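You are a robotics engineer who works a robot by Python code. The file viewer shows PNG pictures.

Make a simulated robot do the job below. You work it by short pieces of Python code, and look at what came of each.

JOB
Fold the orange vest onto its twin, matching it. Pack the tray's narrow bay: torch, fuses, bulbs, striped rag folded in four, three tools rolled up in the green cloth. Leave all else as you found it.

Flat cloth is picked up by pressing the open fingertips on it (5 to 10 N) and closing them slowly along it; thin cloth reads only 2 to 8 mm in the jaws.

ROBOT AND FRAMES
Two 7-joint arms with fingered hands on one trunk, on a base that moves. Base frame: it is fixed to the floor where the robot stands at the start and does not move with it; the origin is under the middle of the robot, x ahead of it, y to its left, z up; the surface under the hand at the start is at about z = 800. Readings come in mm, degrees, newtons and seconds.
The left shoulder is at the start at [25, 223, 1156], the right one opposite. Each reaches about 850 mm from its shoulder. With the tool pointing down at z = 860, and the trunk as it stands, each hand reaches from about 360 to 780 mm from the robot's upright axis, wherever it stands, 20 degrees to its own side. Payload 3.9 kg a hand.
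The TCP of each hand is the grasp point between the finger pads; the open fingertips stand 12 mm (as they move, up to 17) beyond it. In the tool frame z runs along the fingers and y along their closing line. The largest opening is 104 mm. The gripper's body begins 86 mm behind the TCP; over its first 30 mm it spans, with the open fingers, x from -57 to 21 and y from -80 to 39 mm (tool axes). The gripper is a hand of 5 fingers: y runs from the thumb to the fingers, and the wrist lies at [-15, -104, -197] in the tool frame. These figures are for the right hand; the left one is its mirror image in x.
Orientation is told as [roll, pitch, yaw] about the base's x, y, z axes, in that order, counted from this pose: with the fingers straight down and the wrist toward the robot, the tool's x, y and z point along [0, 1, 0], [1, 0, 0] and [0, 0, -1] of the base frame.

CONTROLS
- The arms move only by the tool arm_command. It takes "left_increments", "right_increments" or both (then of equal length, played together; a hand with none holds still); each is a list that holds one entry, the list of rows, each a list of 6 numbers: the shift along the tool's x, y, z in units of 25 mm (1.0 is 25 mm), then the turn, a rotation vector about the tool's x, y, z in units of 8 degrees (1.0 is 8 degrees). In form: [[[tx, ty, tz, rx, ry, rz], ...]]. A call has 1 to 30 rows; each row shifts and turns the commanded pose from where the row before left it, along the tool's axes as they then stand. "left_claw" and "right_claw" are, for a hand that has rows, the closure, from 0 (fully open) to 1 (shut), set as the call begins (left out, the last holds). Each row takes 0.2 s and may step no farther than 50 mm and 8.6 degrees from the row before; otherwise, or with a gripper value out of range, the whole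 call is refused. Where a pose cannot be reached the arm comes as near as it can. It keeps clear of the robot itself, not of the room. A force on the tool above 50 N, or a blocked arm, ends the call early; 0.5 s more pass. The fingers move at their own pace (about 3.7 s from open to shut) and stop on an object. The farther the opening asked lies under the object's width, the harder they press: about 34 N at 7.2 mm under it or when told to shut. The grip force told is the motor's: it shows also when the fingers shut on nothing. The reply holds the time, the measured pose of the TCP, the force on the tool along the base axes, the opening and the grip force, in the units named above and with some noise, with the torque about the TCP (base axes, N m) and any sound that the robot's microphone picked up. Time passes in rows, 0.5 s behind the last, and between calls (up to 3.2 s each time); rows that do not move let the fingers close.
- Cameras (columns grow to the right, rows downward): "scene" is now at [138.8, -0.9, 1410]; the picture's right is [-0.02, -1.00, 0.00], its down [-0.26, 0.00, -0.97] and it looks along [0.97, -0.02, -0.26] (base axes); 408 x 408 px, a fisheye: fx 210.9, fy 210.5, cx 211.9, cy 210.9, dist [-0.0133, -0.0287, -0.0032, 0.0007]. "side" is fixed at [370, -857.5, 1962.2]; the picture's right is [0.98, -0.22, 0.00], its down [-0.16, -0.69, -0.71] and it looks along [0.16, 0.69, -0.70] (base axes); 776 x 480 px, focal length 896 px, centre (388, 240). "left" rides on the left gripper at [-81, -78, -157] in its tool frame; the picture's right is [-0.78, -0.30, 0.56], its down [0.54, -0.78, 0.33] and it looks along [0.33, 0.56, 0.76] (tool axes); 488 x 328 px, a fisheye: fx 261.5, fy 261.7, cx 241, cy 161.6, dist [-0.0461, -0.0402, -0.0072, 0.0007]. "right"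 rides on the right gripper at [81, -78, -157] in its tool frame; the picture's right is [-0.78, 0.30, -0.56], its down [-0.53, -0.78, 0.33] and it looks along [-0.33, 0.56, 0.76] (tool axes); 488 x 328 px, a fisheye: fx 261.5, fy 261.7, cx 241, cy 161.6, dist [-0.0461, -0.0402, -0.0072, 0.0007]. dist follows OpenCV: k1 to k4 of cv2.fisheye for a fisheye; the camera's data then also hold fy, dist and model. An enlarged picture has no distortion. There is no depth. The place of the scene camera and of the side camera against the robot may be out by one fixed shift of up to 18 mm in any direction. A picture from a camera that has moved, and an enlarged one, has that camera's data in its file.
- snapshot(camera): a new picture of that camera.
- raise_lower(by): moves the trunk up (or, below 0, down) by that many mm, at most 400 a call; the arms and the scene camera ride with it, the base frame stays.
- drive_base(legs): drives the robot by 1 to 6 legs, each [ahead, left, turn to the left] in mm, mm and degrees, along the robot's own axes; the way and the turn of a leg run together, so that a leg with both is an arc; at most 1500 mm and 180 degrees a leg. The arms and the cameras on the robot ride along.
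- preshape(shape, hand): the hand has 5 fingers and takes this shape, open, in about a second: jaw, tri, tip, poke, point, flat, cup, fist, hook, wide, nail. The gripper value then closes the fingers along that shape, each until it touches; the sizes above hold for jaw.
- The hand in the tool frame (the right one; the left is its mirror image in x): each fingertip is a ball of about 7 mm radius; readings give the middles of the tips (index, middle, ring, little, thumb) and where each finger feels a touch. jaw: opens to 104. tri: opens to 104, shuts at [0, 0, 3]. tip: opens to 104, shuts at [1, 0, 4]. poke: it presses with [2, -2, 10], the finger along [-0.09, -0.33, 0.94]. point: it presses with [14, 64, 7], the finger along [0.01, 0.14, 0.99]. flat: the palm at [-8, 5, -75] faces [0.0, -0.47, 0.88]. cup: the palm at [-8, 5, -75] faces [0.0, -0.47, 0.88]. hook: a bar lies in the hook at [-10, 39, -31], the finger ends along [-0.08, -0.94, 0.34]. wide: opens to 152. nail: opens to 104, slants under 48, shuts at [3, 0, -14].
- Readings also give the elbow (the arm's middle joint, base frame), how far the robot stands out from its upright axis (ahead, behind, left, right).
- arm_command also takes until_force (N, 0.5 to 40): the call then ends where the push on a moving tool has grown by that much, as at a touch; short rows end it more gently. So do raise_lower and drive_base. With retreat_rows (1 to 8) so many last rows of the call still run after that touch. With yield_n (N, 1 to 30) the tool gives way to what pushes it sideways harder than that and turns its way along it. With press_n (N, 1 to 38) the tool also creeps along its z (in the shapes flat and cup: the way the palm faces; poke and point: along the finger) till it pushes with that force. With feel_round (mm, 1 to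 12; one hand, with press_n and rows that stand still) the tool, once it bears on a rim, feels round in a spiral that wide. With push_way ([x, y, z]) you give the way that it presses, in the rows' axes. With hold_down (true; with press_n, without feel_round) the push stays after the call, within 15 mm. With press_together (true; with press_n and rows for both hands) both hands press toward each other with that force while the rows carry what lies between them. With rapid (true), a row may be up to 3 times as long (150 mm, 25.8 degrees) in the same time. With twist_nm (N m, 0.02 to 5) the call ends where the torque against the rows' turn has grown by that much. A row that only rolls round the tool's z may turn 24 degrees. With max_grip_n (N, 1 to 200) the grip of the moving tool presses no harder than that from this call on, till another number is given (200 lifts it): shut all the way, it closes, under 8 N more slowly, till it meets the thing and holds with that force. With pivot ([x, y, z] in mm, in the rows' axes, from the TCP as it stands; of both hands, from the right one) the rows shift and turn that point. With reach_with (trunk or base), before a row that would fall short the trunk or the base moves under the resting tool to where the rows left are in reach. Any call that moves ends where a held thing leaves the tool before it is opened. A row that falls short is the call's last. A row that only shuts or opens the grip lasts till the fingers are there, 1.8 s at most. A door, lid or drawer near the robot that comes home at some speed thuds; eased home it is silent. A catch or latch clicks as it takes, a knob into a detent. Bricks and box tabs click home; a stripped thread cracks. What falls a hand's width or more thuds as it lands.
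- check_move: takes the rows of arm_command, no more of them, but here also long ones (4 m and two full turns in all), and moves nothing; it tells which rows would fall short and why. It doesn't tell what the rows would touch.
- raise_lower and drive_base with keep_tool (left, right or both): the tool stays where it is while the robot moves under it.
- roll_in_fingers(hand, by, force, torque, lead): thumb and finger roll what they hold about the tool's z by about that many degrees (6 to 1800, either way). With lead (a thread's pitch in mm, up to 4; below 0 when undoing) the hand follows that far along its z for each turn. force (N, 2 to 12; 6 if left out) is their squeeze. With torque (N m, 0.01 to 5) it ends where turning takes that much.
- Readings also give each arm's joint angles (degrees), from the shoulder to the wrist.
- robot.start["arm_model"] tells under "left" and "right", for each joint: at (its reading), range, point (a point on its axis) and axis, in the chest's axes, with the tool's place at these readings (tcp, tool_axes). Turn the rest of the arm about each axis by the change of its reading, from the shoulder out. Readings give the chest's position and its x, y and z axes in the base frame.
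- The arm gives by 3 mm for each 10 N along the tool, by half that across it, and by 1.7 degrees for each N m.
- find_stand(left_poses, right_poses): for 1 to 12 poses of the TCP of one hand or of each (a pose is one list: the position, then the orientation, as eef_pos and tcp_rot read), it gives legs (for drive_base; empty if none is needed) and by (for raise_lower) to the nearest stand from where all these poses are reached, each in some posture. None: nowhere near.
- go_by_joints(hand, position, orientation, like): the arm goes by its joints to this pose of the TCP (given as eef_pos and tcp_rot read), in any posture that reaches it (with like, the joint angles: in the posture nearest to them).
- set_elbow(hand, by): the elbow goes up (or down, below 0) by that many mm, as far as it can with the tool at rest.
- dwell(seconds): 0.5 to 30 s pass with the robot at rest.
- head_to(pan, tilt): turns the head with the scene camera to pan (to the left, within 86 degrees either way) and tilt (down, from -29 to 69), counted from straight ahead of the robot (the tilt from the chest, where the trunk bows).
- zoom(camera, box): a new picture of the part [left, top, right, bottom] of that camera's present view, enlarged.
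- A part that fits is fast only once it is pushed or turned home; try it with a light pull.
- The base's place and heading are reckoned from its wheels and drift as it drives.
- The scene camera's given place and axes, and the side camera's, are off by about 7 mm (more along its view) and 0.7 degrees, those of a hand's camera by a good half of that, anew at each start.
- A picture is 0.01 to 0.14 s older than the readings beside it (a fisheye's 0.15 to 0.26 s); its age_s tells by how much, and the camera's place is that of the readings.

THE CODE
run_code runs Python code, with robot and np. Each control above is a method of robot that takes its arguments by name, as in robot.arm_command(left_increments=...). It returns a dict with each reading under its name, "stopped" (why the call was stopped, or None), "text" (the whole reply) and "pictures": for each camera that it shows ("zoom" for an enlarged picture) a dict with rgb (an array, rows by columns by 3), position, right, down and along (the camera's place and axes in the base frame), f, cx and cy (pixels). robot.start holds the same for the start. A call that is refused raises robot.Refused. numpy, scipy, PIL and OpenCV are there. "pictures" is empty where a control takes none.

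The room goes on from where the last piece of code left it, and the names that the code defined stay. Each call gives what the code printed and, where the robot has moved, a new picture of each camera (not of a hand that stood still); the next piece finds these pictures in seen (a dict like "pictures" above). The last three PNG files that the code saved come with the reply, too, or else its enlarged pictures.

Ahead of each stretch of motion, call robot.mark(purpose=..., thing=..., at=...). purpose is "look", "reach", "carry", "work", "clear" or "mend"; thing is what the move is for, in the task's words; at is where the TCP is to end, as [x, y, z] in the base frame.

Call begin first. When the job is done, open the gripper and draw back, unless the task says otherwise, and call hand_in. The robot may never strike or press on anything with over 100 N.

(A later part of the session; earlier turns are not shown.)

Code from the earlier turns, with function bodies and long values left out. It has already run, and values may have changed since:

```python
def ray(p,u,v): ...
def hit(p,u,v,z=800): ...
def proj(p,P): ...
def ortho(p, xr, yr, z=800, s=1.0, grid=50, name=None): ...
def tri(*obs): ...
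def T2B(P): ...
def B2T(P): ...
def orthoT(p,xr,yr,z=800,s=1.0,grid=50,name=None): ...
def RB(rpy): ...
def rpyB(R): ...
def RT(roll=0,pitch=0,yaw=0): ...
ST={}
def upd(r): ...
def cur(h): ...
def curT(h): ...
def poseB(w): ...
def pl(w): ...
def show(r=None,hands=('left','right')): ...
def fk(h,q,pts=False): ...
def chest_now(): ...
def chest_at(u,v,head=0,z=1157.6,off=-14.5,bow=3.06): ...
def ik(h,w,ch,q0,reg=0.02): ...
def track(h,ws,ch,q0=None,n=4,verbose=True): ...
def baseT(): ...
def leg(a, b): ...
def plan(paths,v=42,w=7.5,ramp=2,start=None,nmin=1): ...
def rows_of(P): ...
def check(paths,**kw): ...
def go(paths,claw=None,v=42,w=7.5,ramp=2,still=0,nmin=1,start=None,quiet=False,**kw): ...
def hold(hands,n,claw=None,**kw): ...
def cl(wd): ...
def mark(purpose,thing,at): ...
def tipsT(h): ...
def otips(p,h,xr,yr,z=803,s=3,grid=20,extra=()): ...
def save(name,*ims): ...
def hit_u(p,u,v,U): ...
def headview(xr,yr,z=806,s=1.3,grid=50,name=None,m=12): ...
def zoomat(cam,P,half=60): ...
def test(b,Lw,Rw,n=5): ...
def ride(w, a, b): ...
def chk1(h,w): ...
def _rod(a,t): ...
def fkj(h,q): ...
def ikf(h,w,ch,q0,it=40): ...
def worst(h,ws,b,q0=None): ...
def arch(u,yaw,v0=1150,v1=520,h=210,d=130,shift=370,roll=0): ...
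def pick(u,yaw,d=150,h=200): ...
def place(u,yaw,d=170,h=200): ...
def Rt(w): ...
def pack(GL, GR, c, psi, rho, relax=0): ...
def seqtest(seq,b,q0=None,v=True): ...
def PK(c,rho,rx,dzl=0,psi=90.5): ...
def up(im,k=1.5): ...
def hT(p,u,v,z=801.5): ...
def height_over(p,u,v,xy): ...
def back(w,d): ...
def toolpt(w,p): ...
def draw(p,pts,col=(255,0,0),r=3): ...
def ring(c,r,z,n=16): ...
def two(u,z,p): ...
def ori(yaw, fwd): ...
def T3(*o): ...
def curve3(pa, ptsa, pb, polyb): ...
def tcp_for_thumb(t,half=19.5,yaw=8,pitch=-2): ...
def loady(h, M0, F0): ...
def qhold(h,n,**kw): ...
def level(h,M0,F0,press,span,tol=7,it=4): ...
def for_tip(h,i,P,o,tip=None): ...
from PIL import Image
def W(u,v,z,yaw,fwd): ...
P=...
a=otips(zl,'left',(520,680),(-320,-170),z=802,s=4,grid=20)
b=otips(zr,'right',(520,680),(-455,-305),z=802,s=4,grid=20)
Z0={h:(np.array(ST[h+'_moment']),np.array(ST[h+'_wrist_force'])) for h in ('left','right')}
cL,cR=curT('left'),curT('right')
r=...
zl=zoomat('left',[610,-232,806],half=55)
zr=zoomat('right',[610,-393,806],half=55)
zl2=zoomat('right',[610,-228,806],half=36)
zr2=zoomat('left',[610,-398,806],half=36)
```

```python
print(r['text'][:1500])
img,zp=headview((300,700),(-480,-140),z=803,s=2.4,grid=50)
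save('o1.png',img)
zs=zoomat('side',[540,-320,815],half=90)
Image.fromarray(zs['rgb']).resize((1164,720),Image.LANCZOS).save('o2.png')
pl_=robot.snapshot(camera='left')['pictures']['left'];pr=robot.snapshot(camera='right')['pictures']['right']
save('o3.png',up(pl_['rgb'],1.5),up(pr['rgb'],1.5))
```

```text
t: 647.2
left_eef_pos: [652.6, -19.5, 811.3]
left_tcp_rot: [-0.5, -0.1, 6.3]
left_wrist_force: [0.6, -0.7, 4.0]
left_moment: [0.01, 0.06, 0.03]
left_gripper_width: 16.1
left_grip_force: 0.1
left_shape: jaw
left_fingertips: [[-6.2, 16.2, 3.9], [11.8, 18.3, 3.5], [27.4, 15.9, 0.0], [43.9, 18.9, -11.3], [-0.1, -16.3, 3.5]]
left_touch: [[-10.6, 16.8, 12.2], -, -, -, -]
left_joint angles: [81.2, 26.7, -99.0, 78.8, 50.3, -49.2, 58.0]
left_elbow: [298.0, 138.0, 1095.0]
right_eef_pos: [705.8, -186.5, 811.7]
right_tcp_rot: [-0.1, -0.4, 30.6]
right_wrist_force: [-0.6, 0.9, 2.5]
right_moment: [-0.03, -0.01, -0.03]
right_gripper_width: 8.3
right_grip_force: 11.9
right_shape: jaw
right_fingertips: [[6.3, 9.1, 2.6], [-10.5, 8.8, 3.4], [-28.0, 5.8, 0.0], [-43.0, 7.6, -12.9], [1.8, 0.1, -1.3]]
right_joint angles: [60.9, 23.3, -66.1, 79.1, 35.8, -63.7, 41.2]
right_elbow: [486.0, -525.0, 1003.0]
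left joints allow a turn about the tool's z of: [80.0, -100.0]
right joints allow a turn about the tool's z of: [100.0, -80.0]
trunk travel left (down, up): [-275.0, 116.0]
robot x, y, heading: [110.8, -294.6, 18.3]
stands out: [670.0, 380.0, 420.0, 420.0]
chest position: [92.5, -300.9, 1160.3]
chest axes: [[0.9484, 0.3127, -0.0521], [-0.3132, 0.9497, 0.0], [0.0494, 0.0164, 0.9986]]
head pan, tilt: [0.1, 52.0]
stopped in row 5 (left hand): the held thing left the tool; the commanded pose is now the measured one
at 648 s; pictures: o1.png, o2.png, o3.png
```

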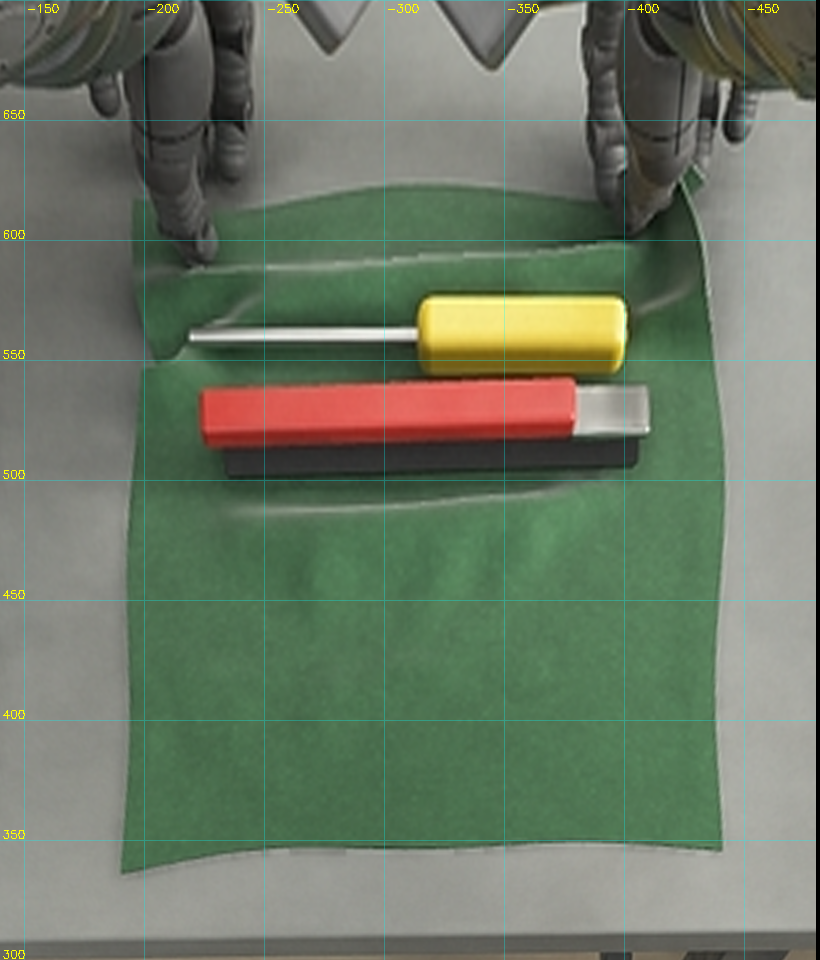

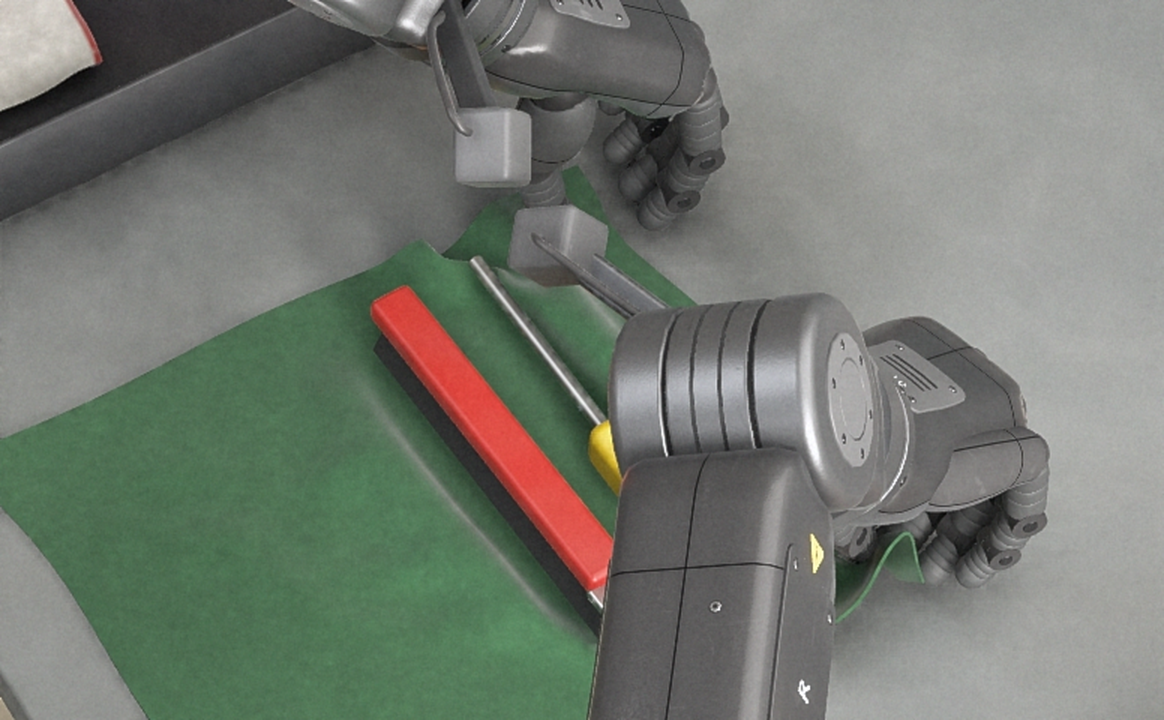

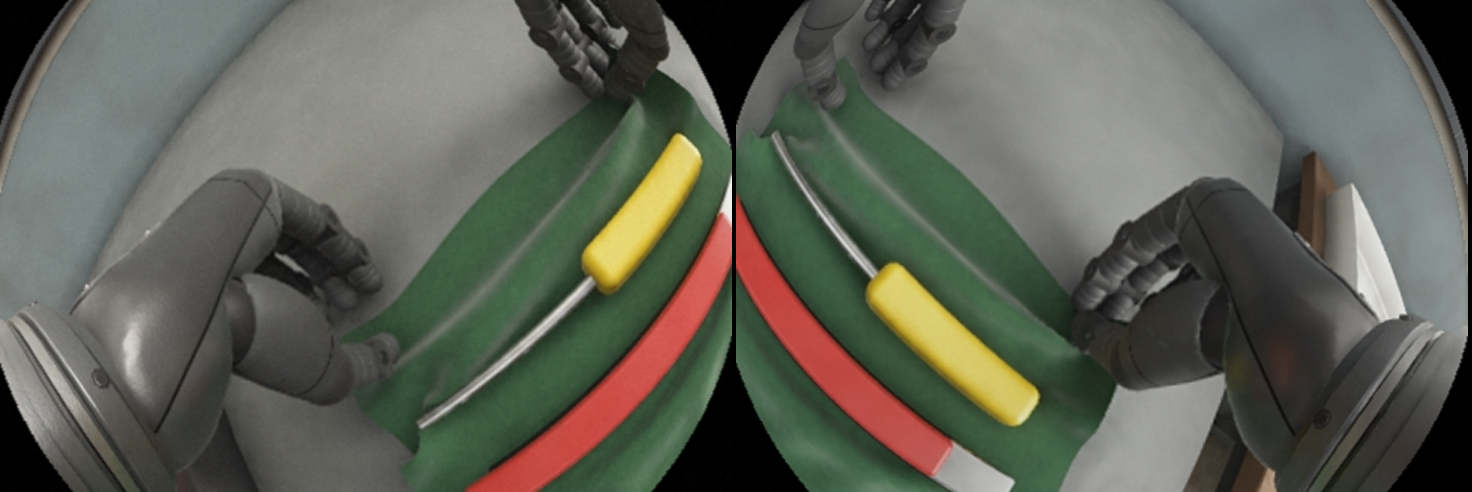

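```python
for b,kw in [((12,-314,0),dict(z=1010,off=60,bow=12)),((105,-285,0),{})]:
    ch=chest_at(*b,**kw)
    print(b,kw)
    for h,sg in (('right',-1),('left',1)):
        y=-165*sg; v=-313+85*sg
        t=track(h,[W(600,v,880,-90*sg,10),W(610,v,850,y,5),W(616,v,813,y,0),W(570,v,870,y,20),W(490,v,840,y,45)],ch)
```

```text
(12, -314, 0) {'z': 1010, 'off': 60, 'bow': 12}
r [ 600. -398.  880.  -10.    0.   90.] err 0 0 [ 82  27 -43  89  85 -90 -41] elbow [ 394. -676.  912.] wrist [ 580. -503. 1077.]
r [ 610.  -398.   850.    -1.3    4.8  164.9] err 0 0 [ 109    8  -95   42  124 -112 -126] elbow [ 435. -562. 1039.] wrist [ 697. -411. 1056.]
r [ 616. -398.  813.    0.    0.  165.] err 0 0 [ 110   -3 -128   25  152 -112 -140] elbow [ 435. -508. 1037.] wrist [ 721. -411. 1010.]
r [ 570.  -398.   870.    -5.4   19.3  164.1] err 0 0 [ 134   16 -127   78  146  -79 -125] elbow [ 386. -612. 1163.] wrist [ 601. -411. 1091.]
r [ 490.  -398.   840.   -14.5   43.1  159.2] err 0 0 [ 153   18 -138  121  121  -38  -95] elbow [ 319. -625. 1240.] wrist [ 425. -411. 1054.]
l [ 600. -228.  880.   10.    0.  -90.] err 0 0 [ 94  36 -65  89  99 -76 -42] elbow [385.  84. 974.] wrist [ 580. -124. 1077.]
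l [ 610.  -228.   850.     1.3    4.8 -164.9] err 0 0 [ 109    8  -94   42  123 -112 -126] elbow [ 435.  -64. 1040.] wrist [ 697. -215. 1056.]
l [ 616. -228.  813.    0.    0. -165.] err 0 0 [ 110   -1 -124   26  148 -112 -139] elbow [ 436. -115. 1036.] wrist [ 721. -215. 1010.]
l [ 570.  -228.   870.     5.4   19.3 -164.1] err 0 0 [ 132   18 -123   78  142  -81 -123] elbow [ 389.   -7. 1153.] wrist [ 601. -215. 1091.]
l [ 490.  -228.   840.    14.5   43.1 -159.2] err 0 0 [ 149   23 -133  122  114  -44  -91] elbow [ 330.   21. 1218.] wrist [ 425. -215. 1054.]
(105, -285, 0) {}
r [ 600. -398.  880.  -10.    0.   90.] err 0 0 [ 57  37 -52  94  83 -73 -50] elbow [ 356. -694. 1006.] wrist [ 580. -503. 1077.]
r [ 610.  -398.   850.    -1.3    4.8  164.9] err 0 0 [  73   13  -66   51   89 -111 -126] elbow [ 436. -565. 1054.] wrist [ 697. -411. 1056.]
r [ 616. -398.  813.    0.    0.  165.] err 0 0 [  74    5  -69   32   88 -112 -137] elbow [ 441. -519. 1054.] wrist [ 721. -411. 1010.]
r [ 570.  -398.   870.    -5.4   19.3  164.1] err 0 0 [  68   26  -64   87   85 -104 -110] elbow [ 407. -637. 1036.] wrist [ 601. -411. 1091.]
r [ 490.  -398.   840.   -14.5   43.1  159.2] err 0 0 [ 56  38 -69 125  57 -92 -91] elbow [ 347. -698.  998.] wrist [ 425. -411. 1054.]
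l [ 600. -228.  880.   10.    0.  -90.] err 0 0 [ 76  36 -80  93  92 -55 -43] elbow [ 394.  115. 1078.] wrist [ 580. -124. 1077.]
l [ 610.  -228.   850.     1.3    4.8 -164.9] err 0 0 [  80    7  -84   46  105 -103 -125] elbow [ 450.  -43. 1088.] wrist [ 697. -215. 1056.]
l [ 616. -228.  813.    0.    0. -165.] err 0 0 [  78   -5  -86   19  103 -107 -139] elbow [ 444. -111. 1076.] wrist [ 721. -215. 1010.]
l [ 570.  -228.   870.     5.4   19.3 -164.1] err 0 0 [  81   21  -83   83   97  -91 -106] elbow [ 435.   38. 1091.] wrist [ 601. -215. 1091.]
l [ 490.  -228.   840.    14.5   43.1 -159.2] err 0 0 [ 74  31 -91 121  62 -80 -78] elbow [ 406.   87. 1064.] wrist [ 425. -215. 1054.]
at 648 s; pictures: none, as the robot has not moved
```

```python
mark('mend','green cloth',[628,-400,826])
r=go({'left':[[616,-226,824,0,-3,-12],[628,-227,830,0,-6,-12]],'right':[[616,-401,824,0,-3,12],[628,-400,830,0,-6,12]]},claw={'left':cl(44),'right':cl(44)},v=6,nmin=6)
zl=zoomat('left',[595,-240,803],half=110); zr=zoomat('right',[595,-385,803],half=110)
a=otips(zl,'left',(500,660),(-320,-170),z=802,s=4,grid=20)
b=otips(zr,'right',(500,660),(-455,-305),z=802,s=4,grid=20)
save('o1.png',a,b)
img,zp=headview((470,680),(-470,-160),z=803,s=3,grid=50)
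save('o2.png',img)
zs=zoomat('side',[590,-330,815],half=75)
Image.fromarray(zs['rgb']).resize((1164,720),Image.LANCZOS).save('o3.png')
```

```text
L [ 626.6 -226.6  828.     0.    -5.7  -12.1] F [ 0.2 -0.5  0. ] w 44.4 g 0.0 q [81, 28, -98, 81, 43, -48, 62]
R [ 627.9 -400.2  829.3    0.1   -5.7   12.1] F [0.1 0.2 0.2] w 43.9 g 0.1 q [61, 24, -65, 80, 32, -60, 42]
t 650.0 base [  11.6 -314.5] -0.2 chest [  -7.3 -314.6 1160.4] trunk [-275.0, 116.0]
at 650 s; pictures: scene, right, left, side, o1.png, o2.png, o3.png
```

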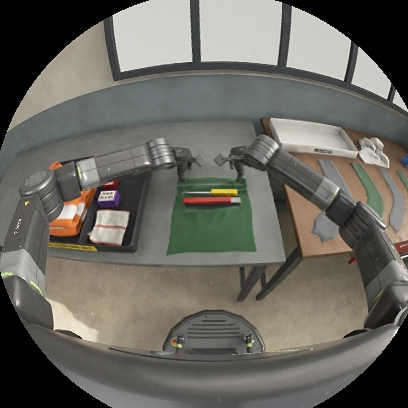

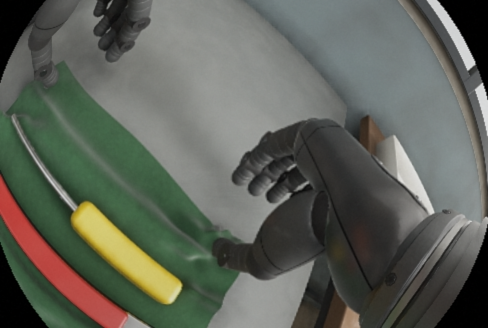

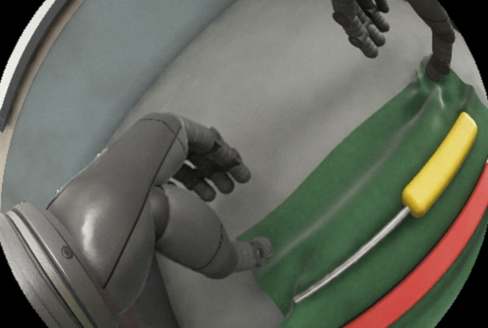

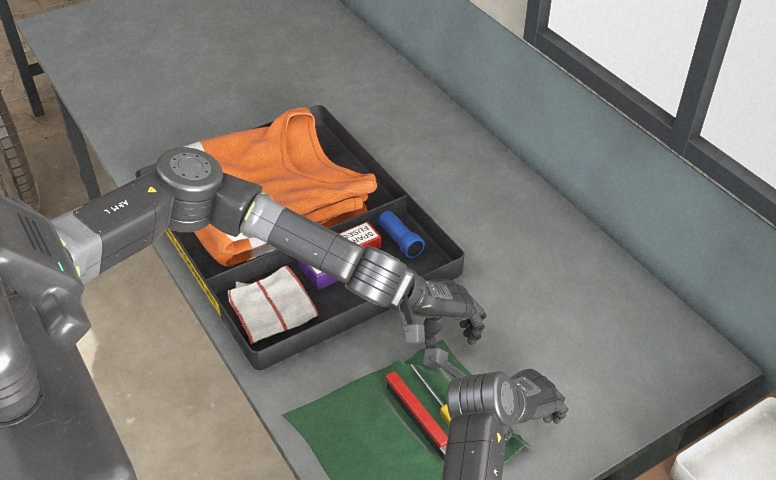

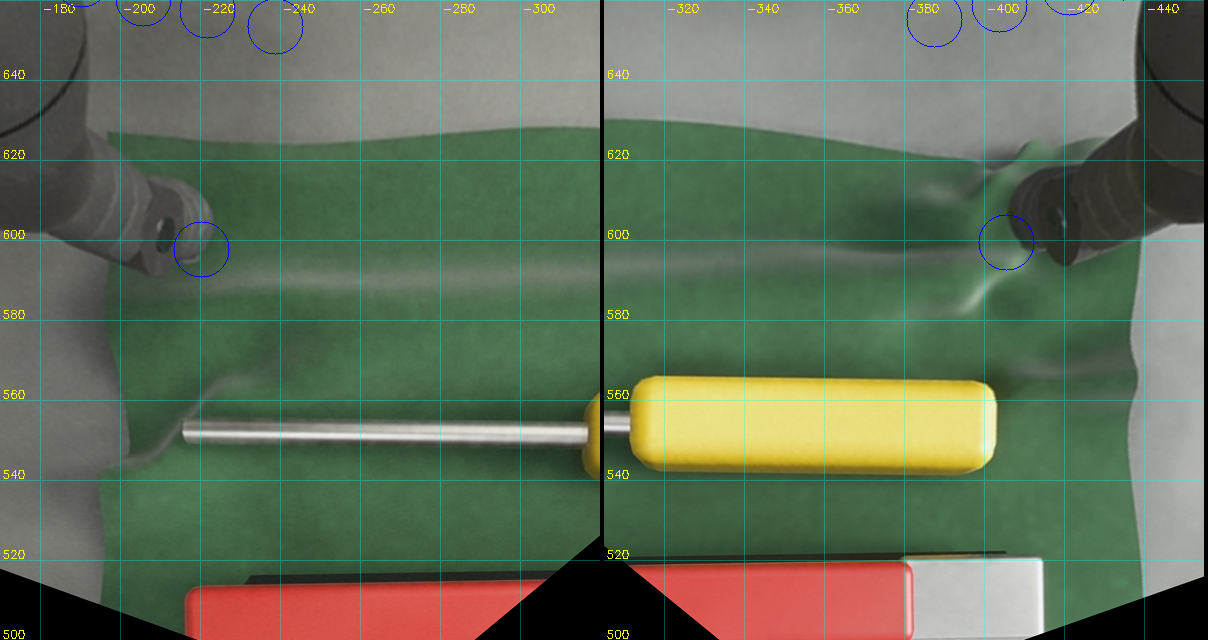

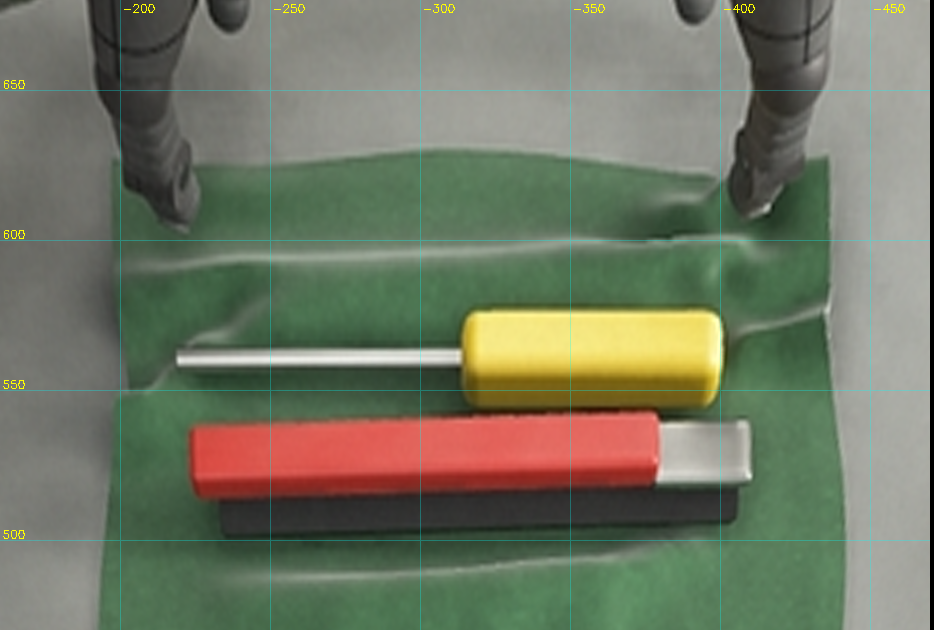

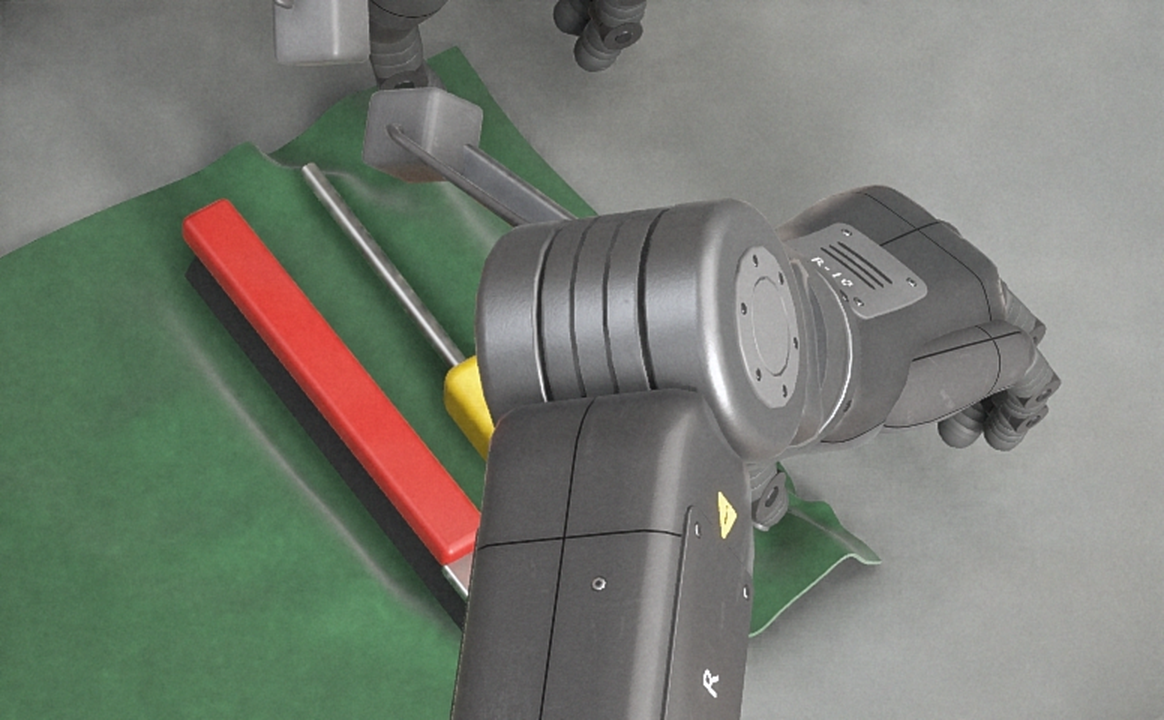

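```python
mark('mend','green cloth',[611,-400,812])
r=go({'left':[[612.5,-227,824,0,-2,-12],[612.5,-227,816,0,-0.6,-12]],'right':[[610.5,-399,824,0,-2,12],[610.5,-399,817,0,-1.0,12]]},v=8,quiet=True)
r=hold(['left','right'],6,press_n=15)
for h in ('left','right'): print(h,loady(h,*Z0[h])); print(tipsT(h)[[0,1,4]])
zl=zoomat('left',[610,-232,806],half=70); zr=zoomat('right',[610,-393,806],half=70)
save('o1.png',up(zl['rgb'],1.4),up(zr['rgb'],1.4))
zl2=zoomat('right',[610,-228,806],half=40); zr2=zoomat('left',[610,-398,806],half=40)
save('o2.png',up(zl2['rgb'],1.4),up(zr2['rgb'],1.4))
```

```text
L [ 612.7 -228.3  811.1   -0.    -0.4  -12.2] F [-0.2  0.9 15.5] w 44.4 g 0.0 q [80, 26, -98, 78, 50, -50, 57]
R [ 610.8 -398.   813.2   -0.1   -1.    12.3] F [ 0.3 -2.1 15. ] w 42.8 g 0.1 q [60, 23, -65, 78, 35, -63, 41]
t 653.4 base [  11.6 -314.5] -0.2 chest [ -11.5 -314.7 1160.5] trunk [-275.0, 116.0]
left (np.float64(-37.21719047820768), np.float64(15.404486517577505))
[[ 639.3 -240.5  807.8]
 [ 643.2 -223.6  807.5]
 [ 582.2 -220.6  807.9]]
right (np.float64(-30.641583744133207), np.float64(14.704670843178674))
[[ 637.8 -385.2  809.3]
 [ 641.6 -401.5  810.1]
 [ 581.8 -405.6  809.3]]
at 653 s; pictures: scene, right, left, side, o1.png, o2.png
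```

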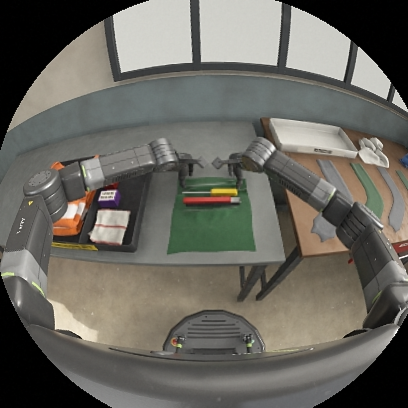

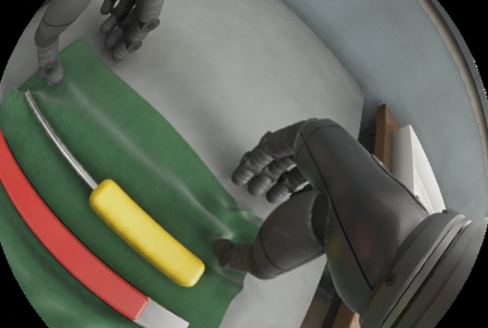

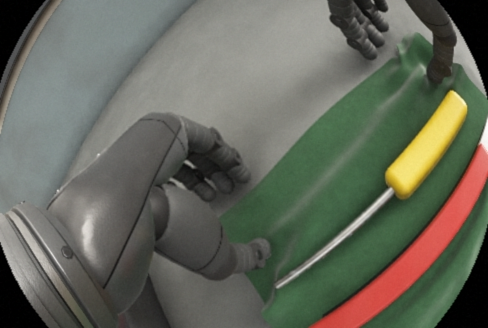

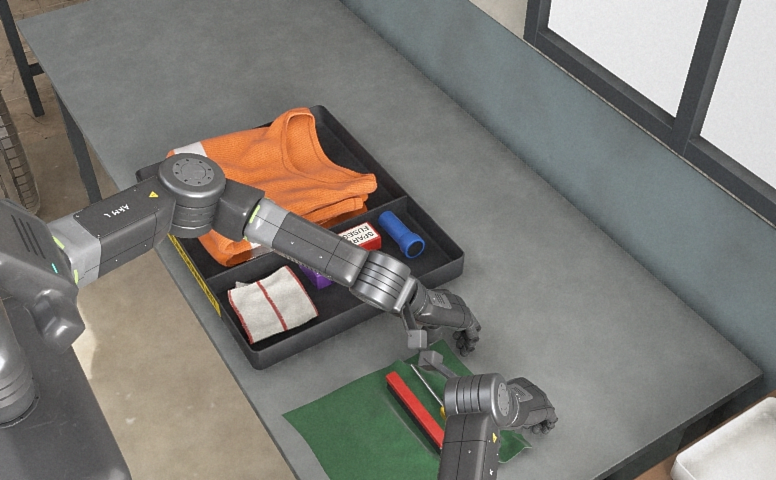

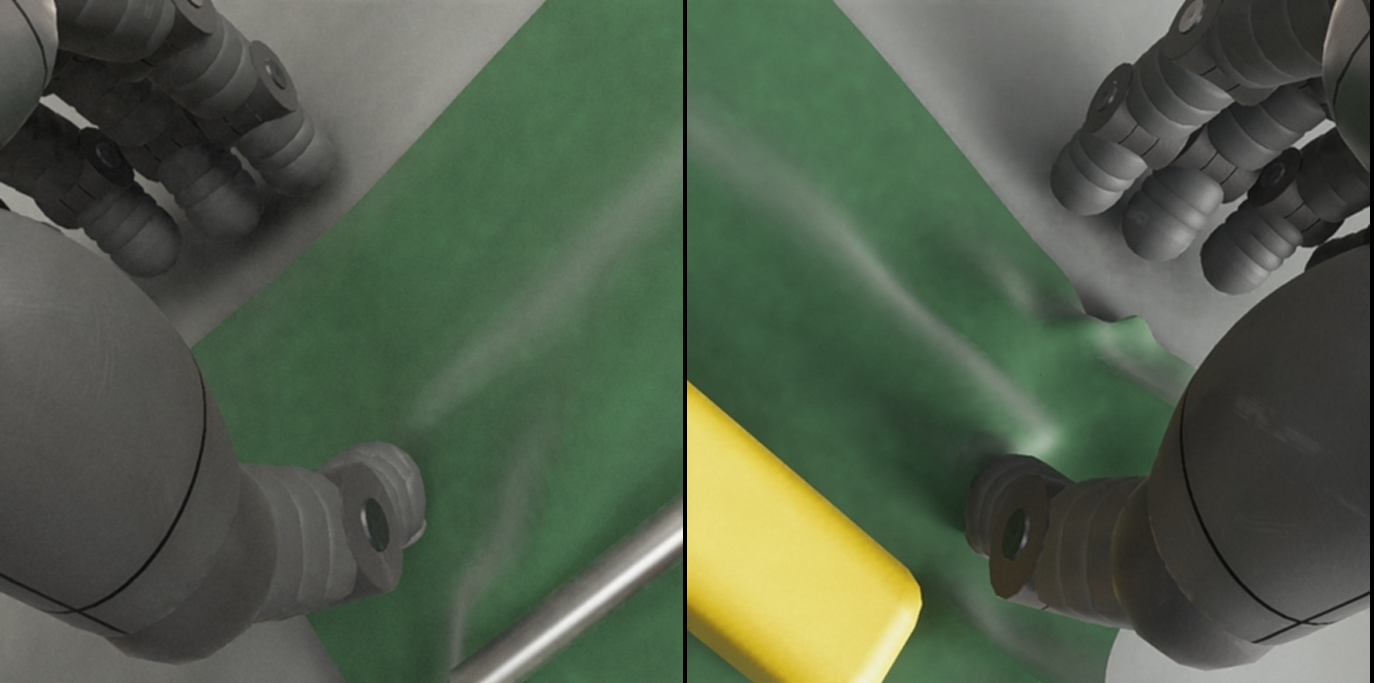

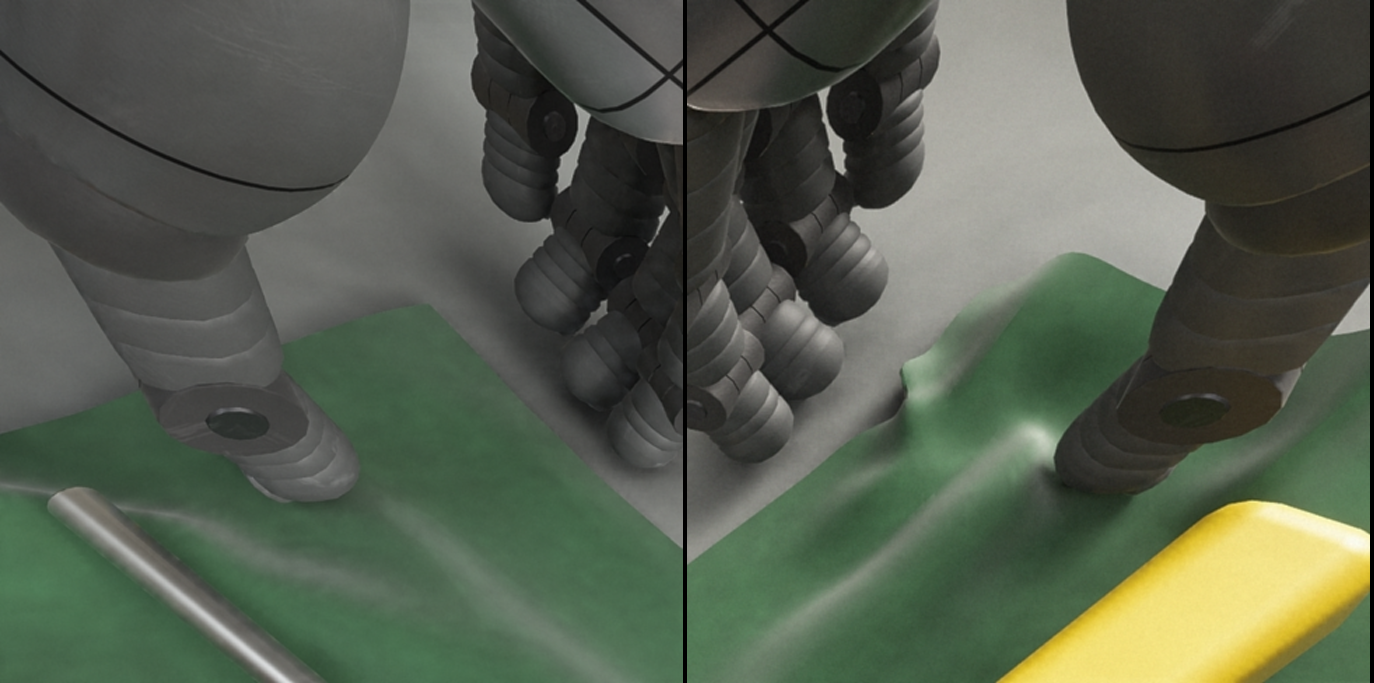

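```python
cL,cR=curT('left'),curT('right')
r=go({'left':[[cL[0],cL[1],cL[2],0,0.0,-12]],'right':[[cR[0],cR[1],cR[2],0,-0.2,12]]},claw={'left':cl(32),'right':cl(32)},nmin=4,ramp=0,press_n=15)
def pinchlook(u=610):
    for h in ('left','right'): print(h,np.round(loady(h,*Z0[h]),1)); print(tipsT(h)[[0,1,4]])
    zl=zoomat('left',[u,curT('left')[1]-6,808],half=70); zr=zoomat('right',[u,curT('right')[1]+6,808],half=70)
    save('o1.png',up(zl['rgb'],1.4),up(zr['rgb'],1.4))
    zl2=zoomat('right',[u,curT('left')[1],808],half=40); zr2=zoomat('left',[u,curT('right')[1],808],half=40)
    save('o2.png',up(zl2['rgb'],1.4),up(zr2['rgb'],1.4))
pinchlook()
```

```text
L [ 614.  -228.8  808.5    0.1   -0.8  -11.8] F [ 1.5 -0.6  9. ] w 19.6 g 3.7 q [80, 26, -98, 78, 48, -50, 58]
R [ 613.4 -397.1  812.6   -0.    -1.    11.7] F [ 2.1  0.9 15.8] w 32.7 g 0.0 q [60, 22, -65, 78, 35, -63, 41]
t 654.7 base [  11.8 -314.6] -0.2 chest [ -10.1 -314.4 1160.5] trunk [-275.0, 116.0]
left [2.7 8.9]
[[ 621.8 -236.5  806.4]
 [ 632.5 -220.9  806.5]
 [ 605.2 -228.6  808.4]]
right [-13.6  15.5]
[[ 640.3 -385.1  808.1]
 [ 640.1 -403.   808. ]
 [ 591.1 -401.4  809.1]]
at 655 s; pictures: scene, right, left, side, o1.png, o2.png
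```

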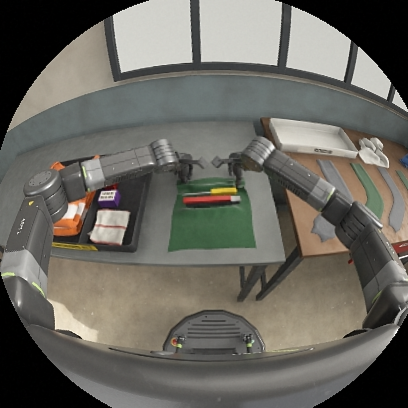

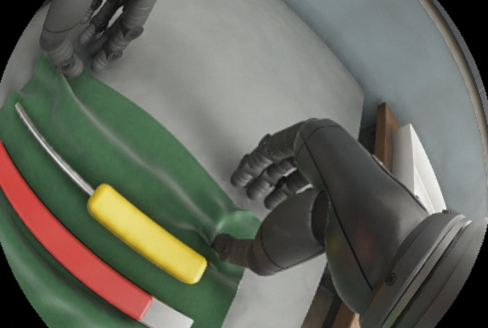

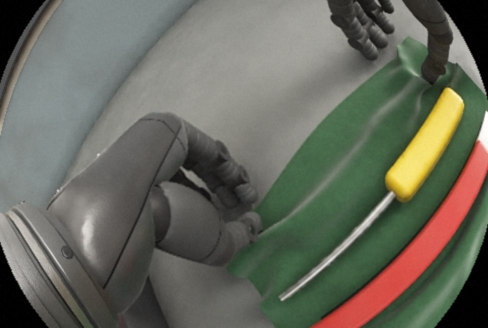

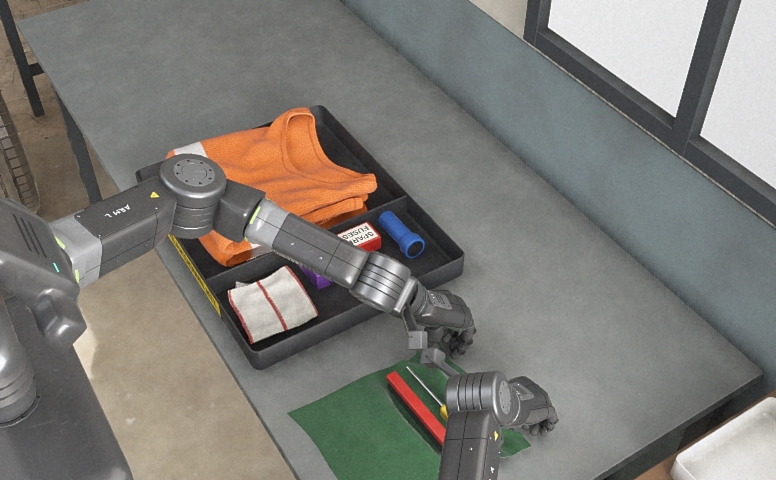

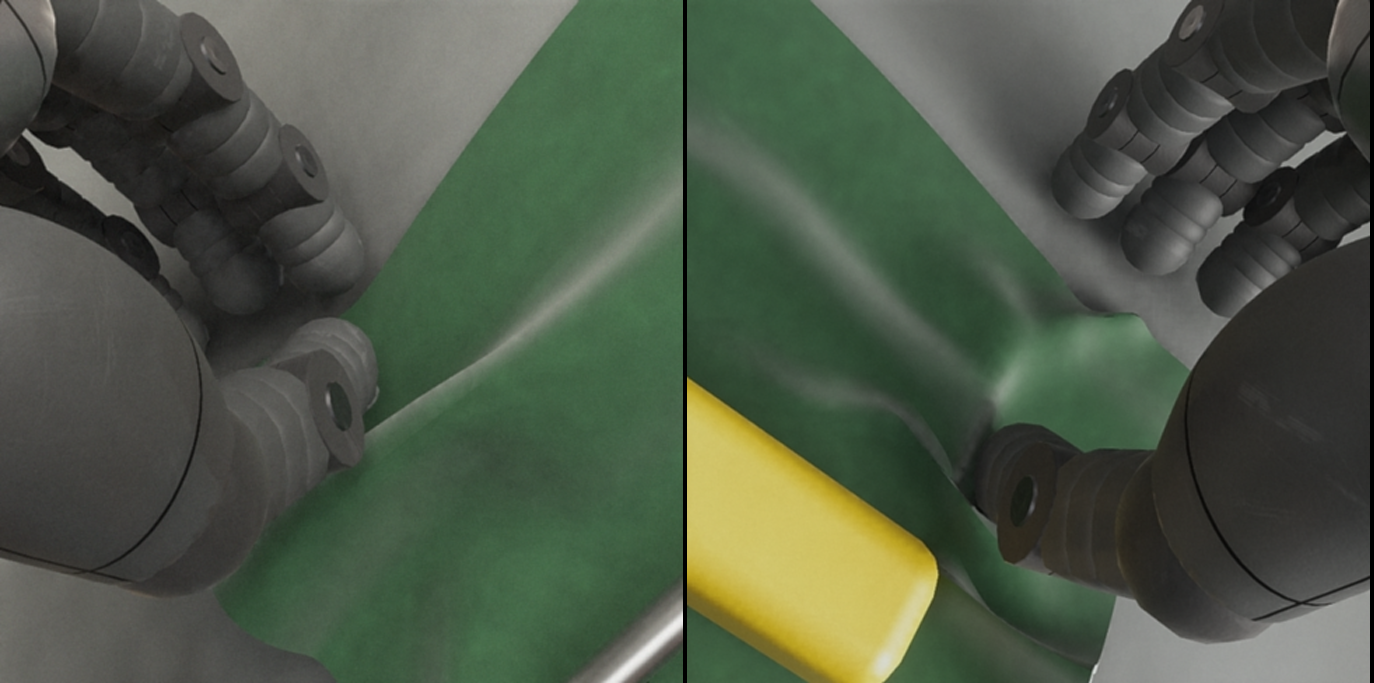

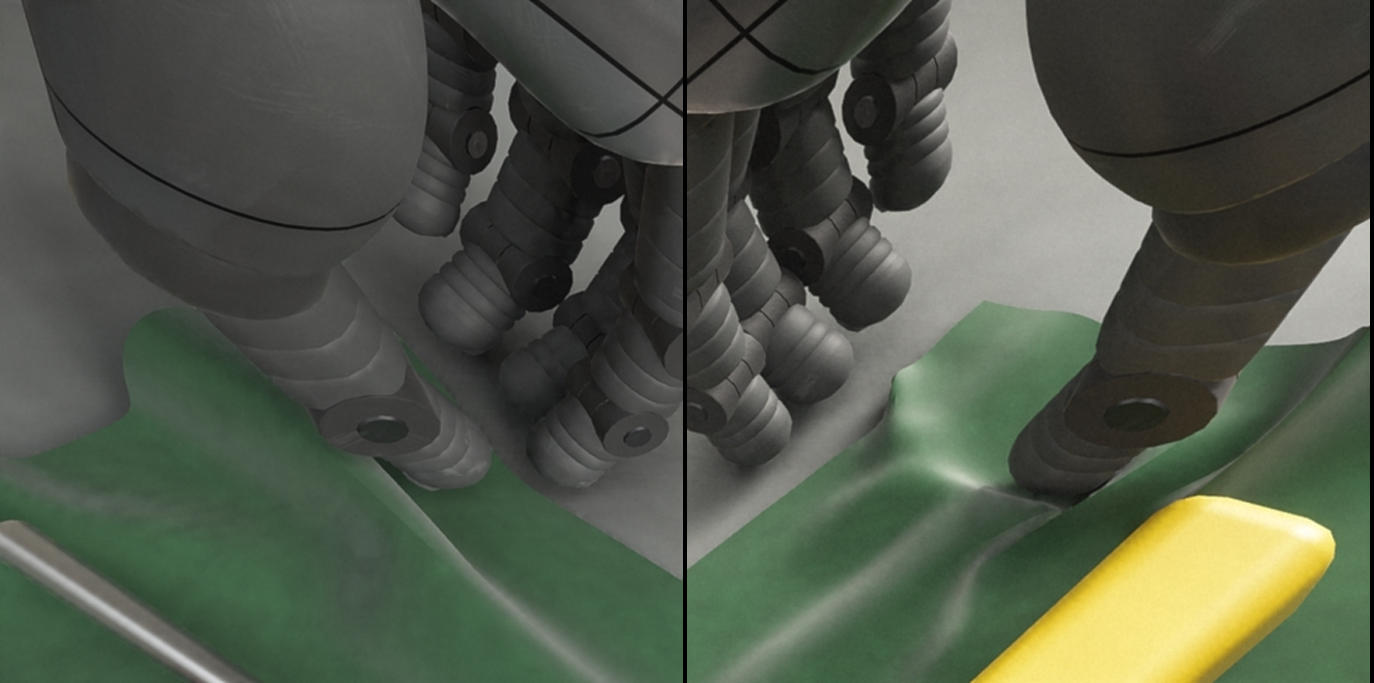

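```python
zr=zoomat('right',[620,-405,808],half=45)
zl=zoomat('left',[620,-405,808],half=26)
zs=zoomat('side',[620,-415,808],half=30)
Image.fromarray(zr['rgb']).resize((800,800),Image.LANCZOS).save('o1.png')
Image.fromarray(zl['rgb']).resize((800,800),Image.LANCZOS).save('o2.png')
Image.fromarray(zs['rgb']).save('o3.png')
```

```text
at 655 s; pictures: o1.png, o2.png, o3.png
```

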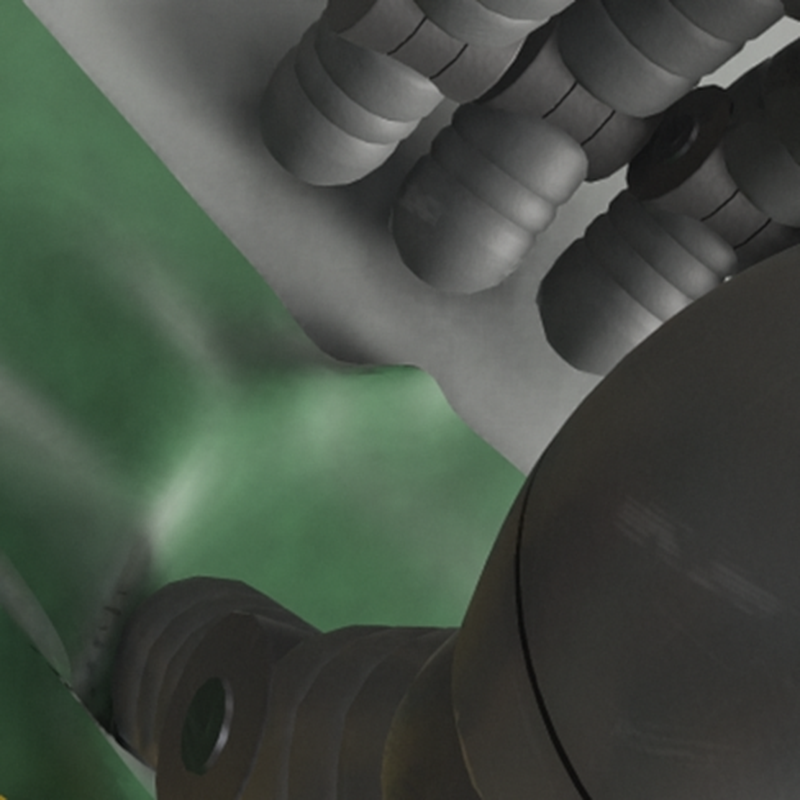

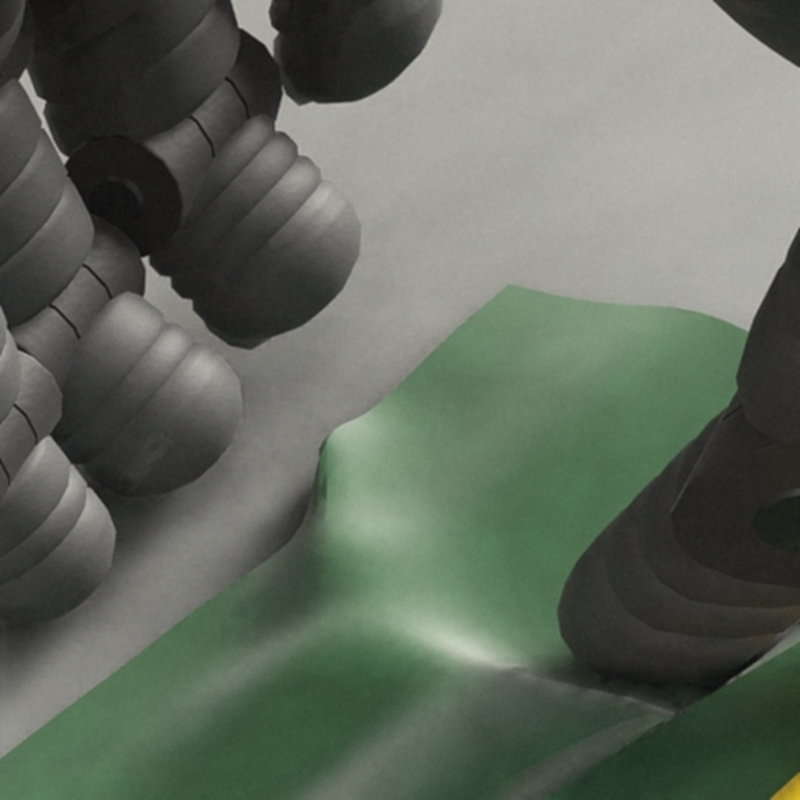

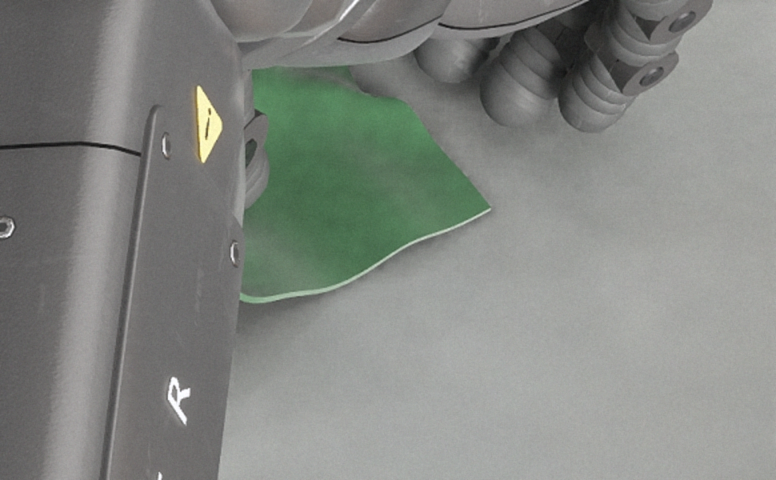

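```python
k=488/800
print('peak',T3((zr,425*k,368*k),(zl,333*k,432*k)))
print('foot',T3((zr,315*k,345*k),(zl,285*k,545*k)))
print('corner',T3((zs,491,209),(zl,510*k,285*k)))
print('peak2',T3((zs,408,102),(zl,333*k,432*k)))
print('middle tip',T3((zr,460*k,230*k),(zl,165*k,420*k)), tipsT('right'))
print('ring tip',T3((zs,512,95),(zl,280*k,265*k)))
```

```text
peak (array([ 615.1, -401.5,  819.7]), array([0.4, 0.4]))
foot (array([ 612.7, -393.7,  814.4]), array([0.4, 0.4]))
corner (array([ 626.2, -424.8,  815.7]), array([8.8, 8.8]))
peak2 (array([ 623.7, -401.7,  822. ]), array([9., 9.]))
middle tip (array([ 630.6, -398.9,  817.9]), array([0.2, 0.2])) [[ 640.3 -385.1  808.1]
 [ 640.1 -403.   808. ]
 [ 642.3 -419.8  812.2]
 [ 646.3 -434.2  825.2]
 [ 591.1 -401.4  809.1]]
ring tip (array([ 639.7, -412.7,  825.6]), array([8.7, 8.7]))
at 655 s; pictures: none, as the robot has not moved
```

```python
th=tipsT('right')[4]
cR=curT('right')
d=np.array(cR[:2])-th[:2]; a=np.radians(-13)
R2=np.array([[np.cos(a),-np.sin(a)],[np.sin(a),np.cos(a)]])
n=th[:2]+R2@d
print(n)
r=go({'left':[[622,-226,826,0,-1,-12],[635,-185,840,0,0,-12]]},v=14,quiet=True)
r=go({'right':[[n[0],n[1],cR[2],0,-0.4,-1.3]]},w=3.5,ramp=0,press_n=5)
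print(np.round(loady('right',*Z0['right']),1),tipsT('right'))
zr=zoomat('right',[615,-405,808],half=60)
zl=zoomat('left',[615,-405,808],half=30)
zs=zoomat('side',[620,-415,808],half=30)
save('o1.png',up(zr['rgb'],1.4),up(zl['rgb'],1.4))
Image.fromarray(zs['rgb']).save('o3.png')
```

```text
[ 613.8 -402.2]
R [ 613.6 -402.4  812.6    0.2   -0.3   -1.2] F [-0.1  0.3  5.8] w 22.1 g 0.3 q [60, 20, -64, 78, 27, -72, 54]
t 658.7 base [  11.6 -314.5] -0.2 chest [  -8.1 -314.4 1160.5] trunk [-275.0, 116.0]
[-12.5   5.5] [[ 631.2 -397.1  808.7]
 [ 631.8 -413.1  808.8]
 [ 624.5 -430.6  811.3]
 [ 626.6 -445.7  824.1]
 [ 594.3 -402.   809.8]]
at 659 s; pictures: scene, right, left, side, o1.png, o3.png
```

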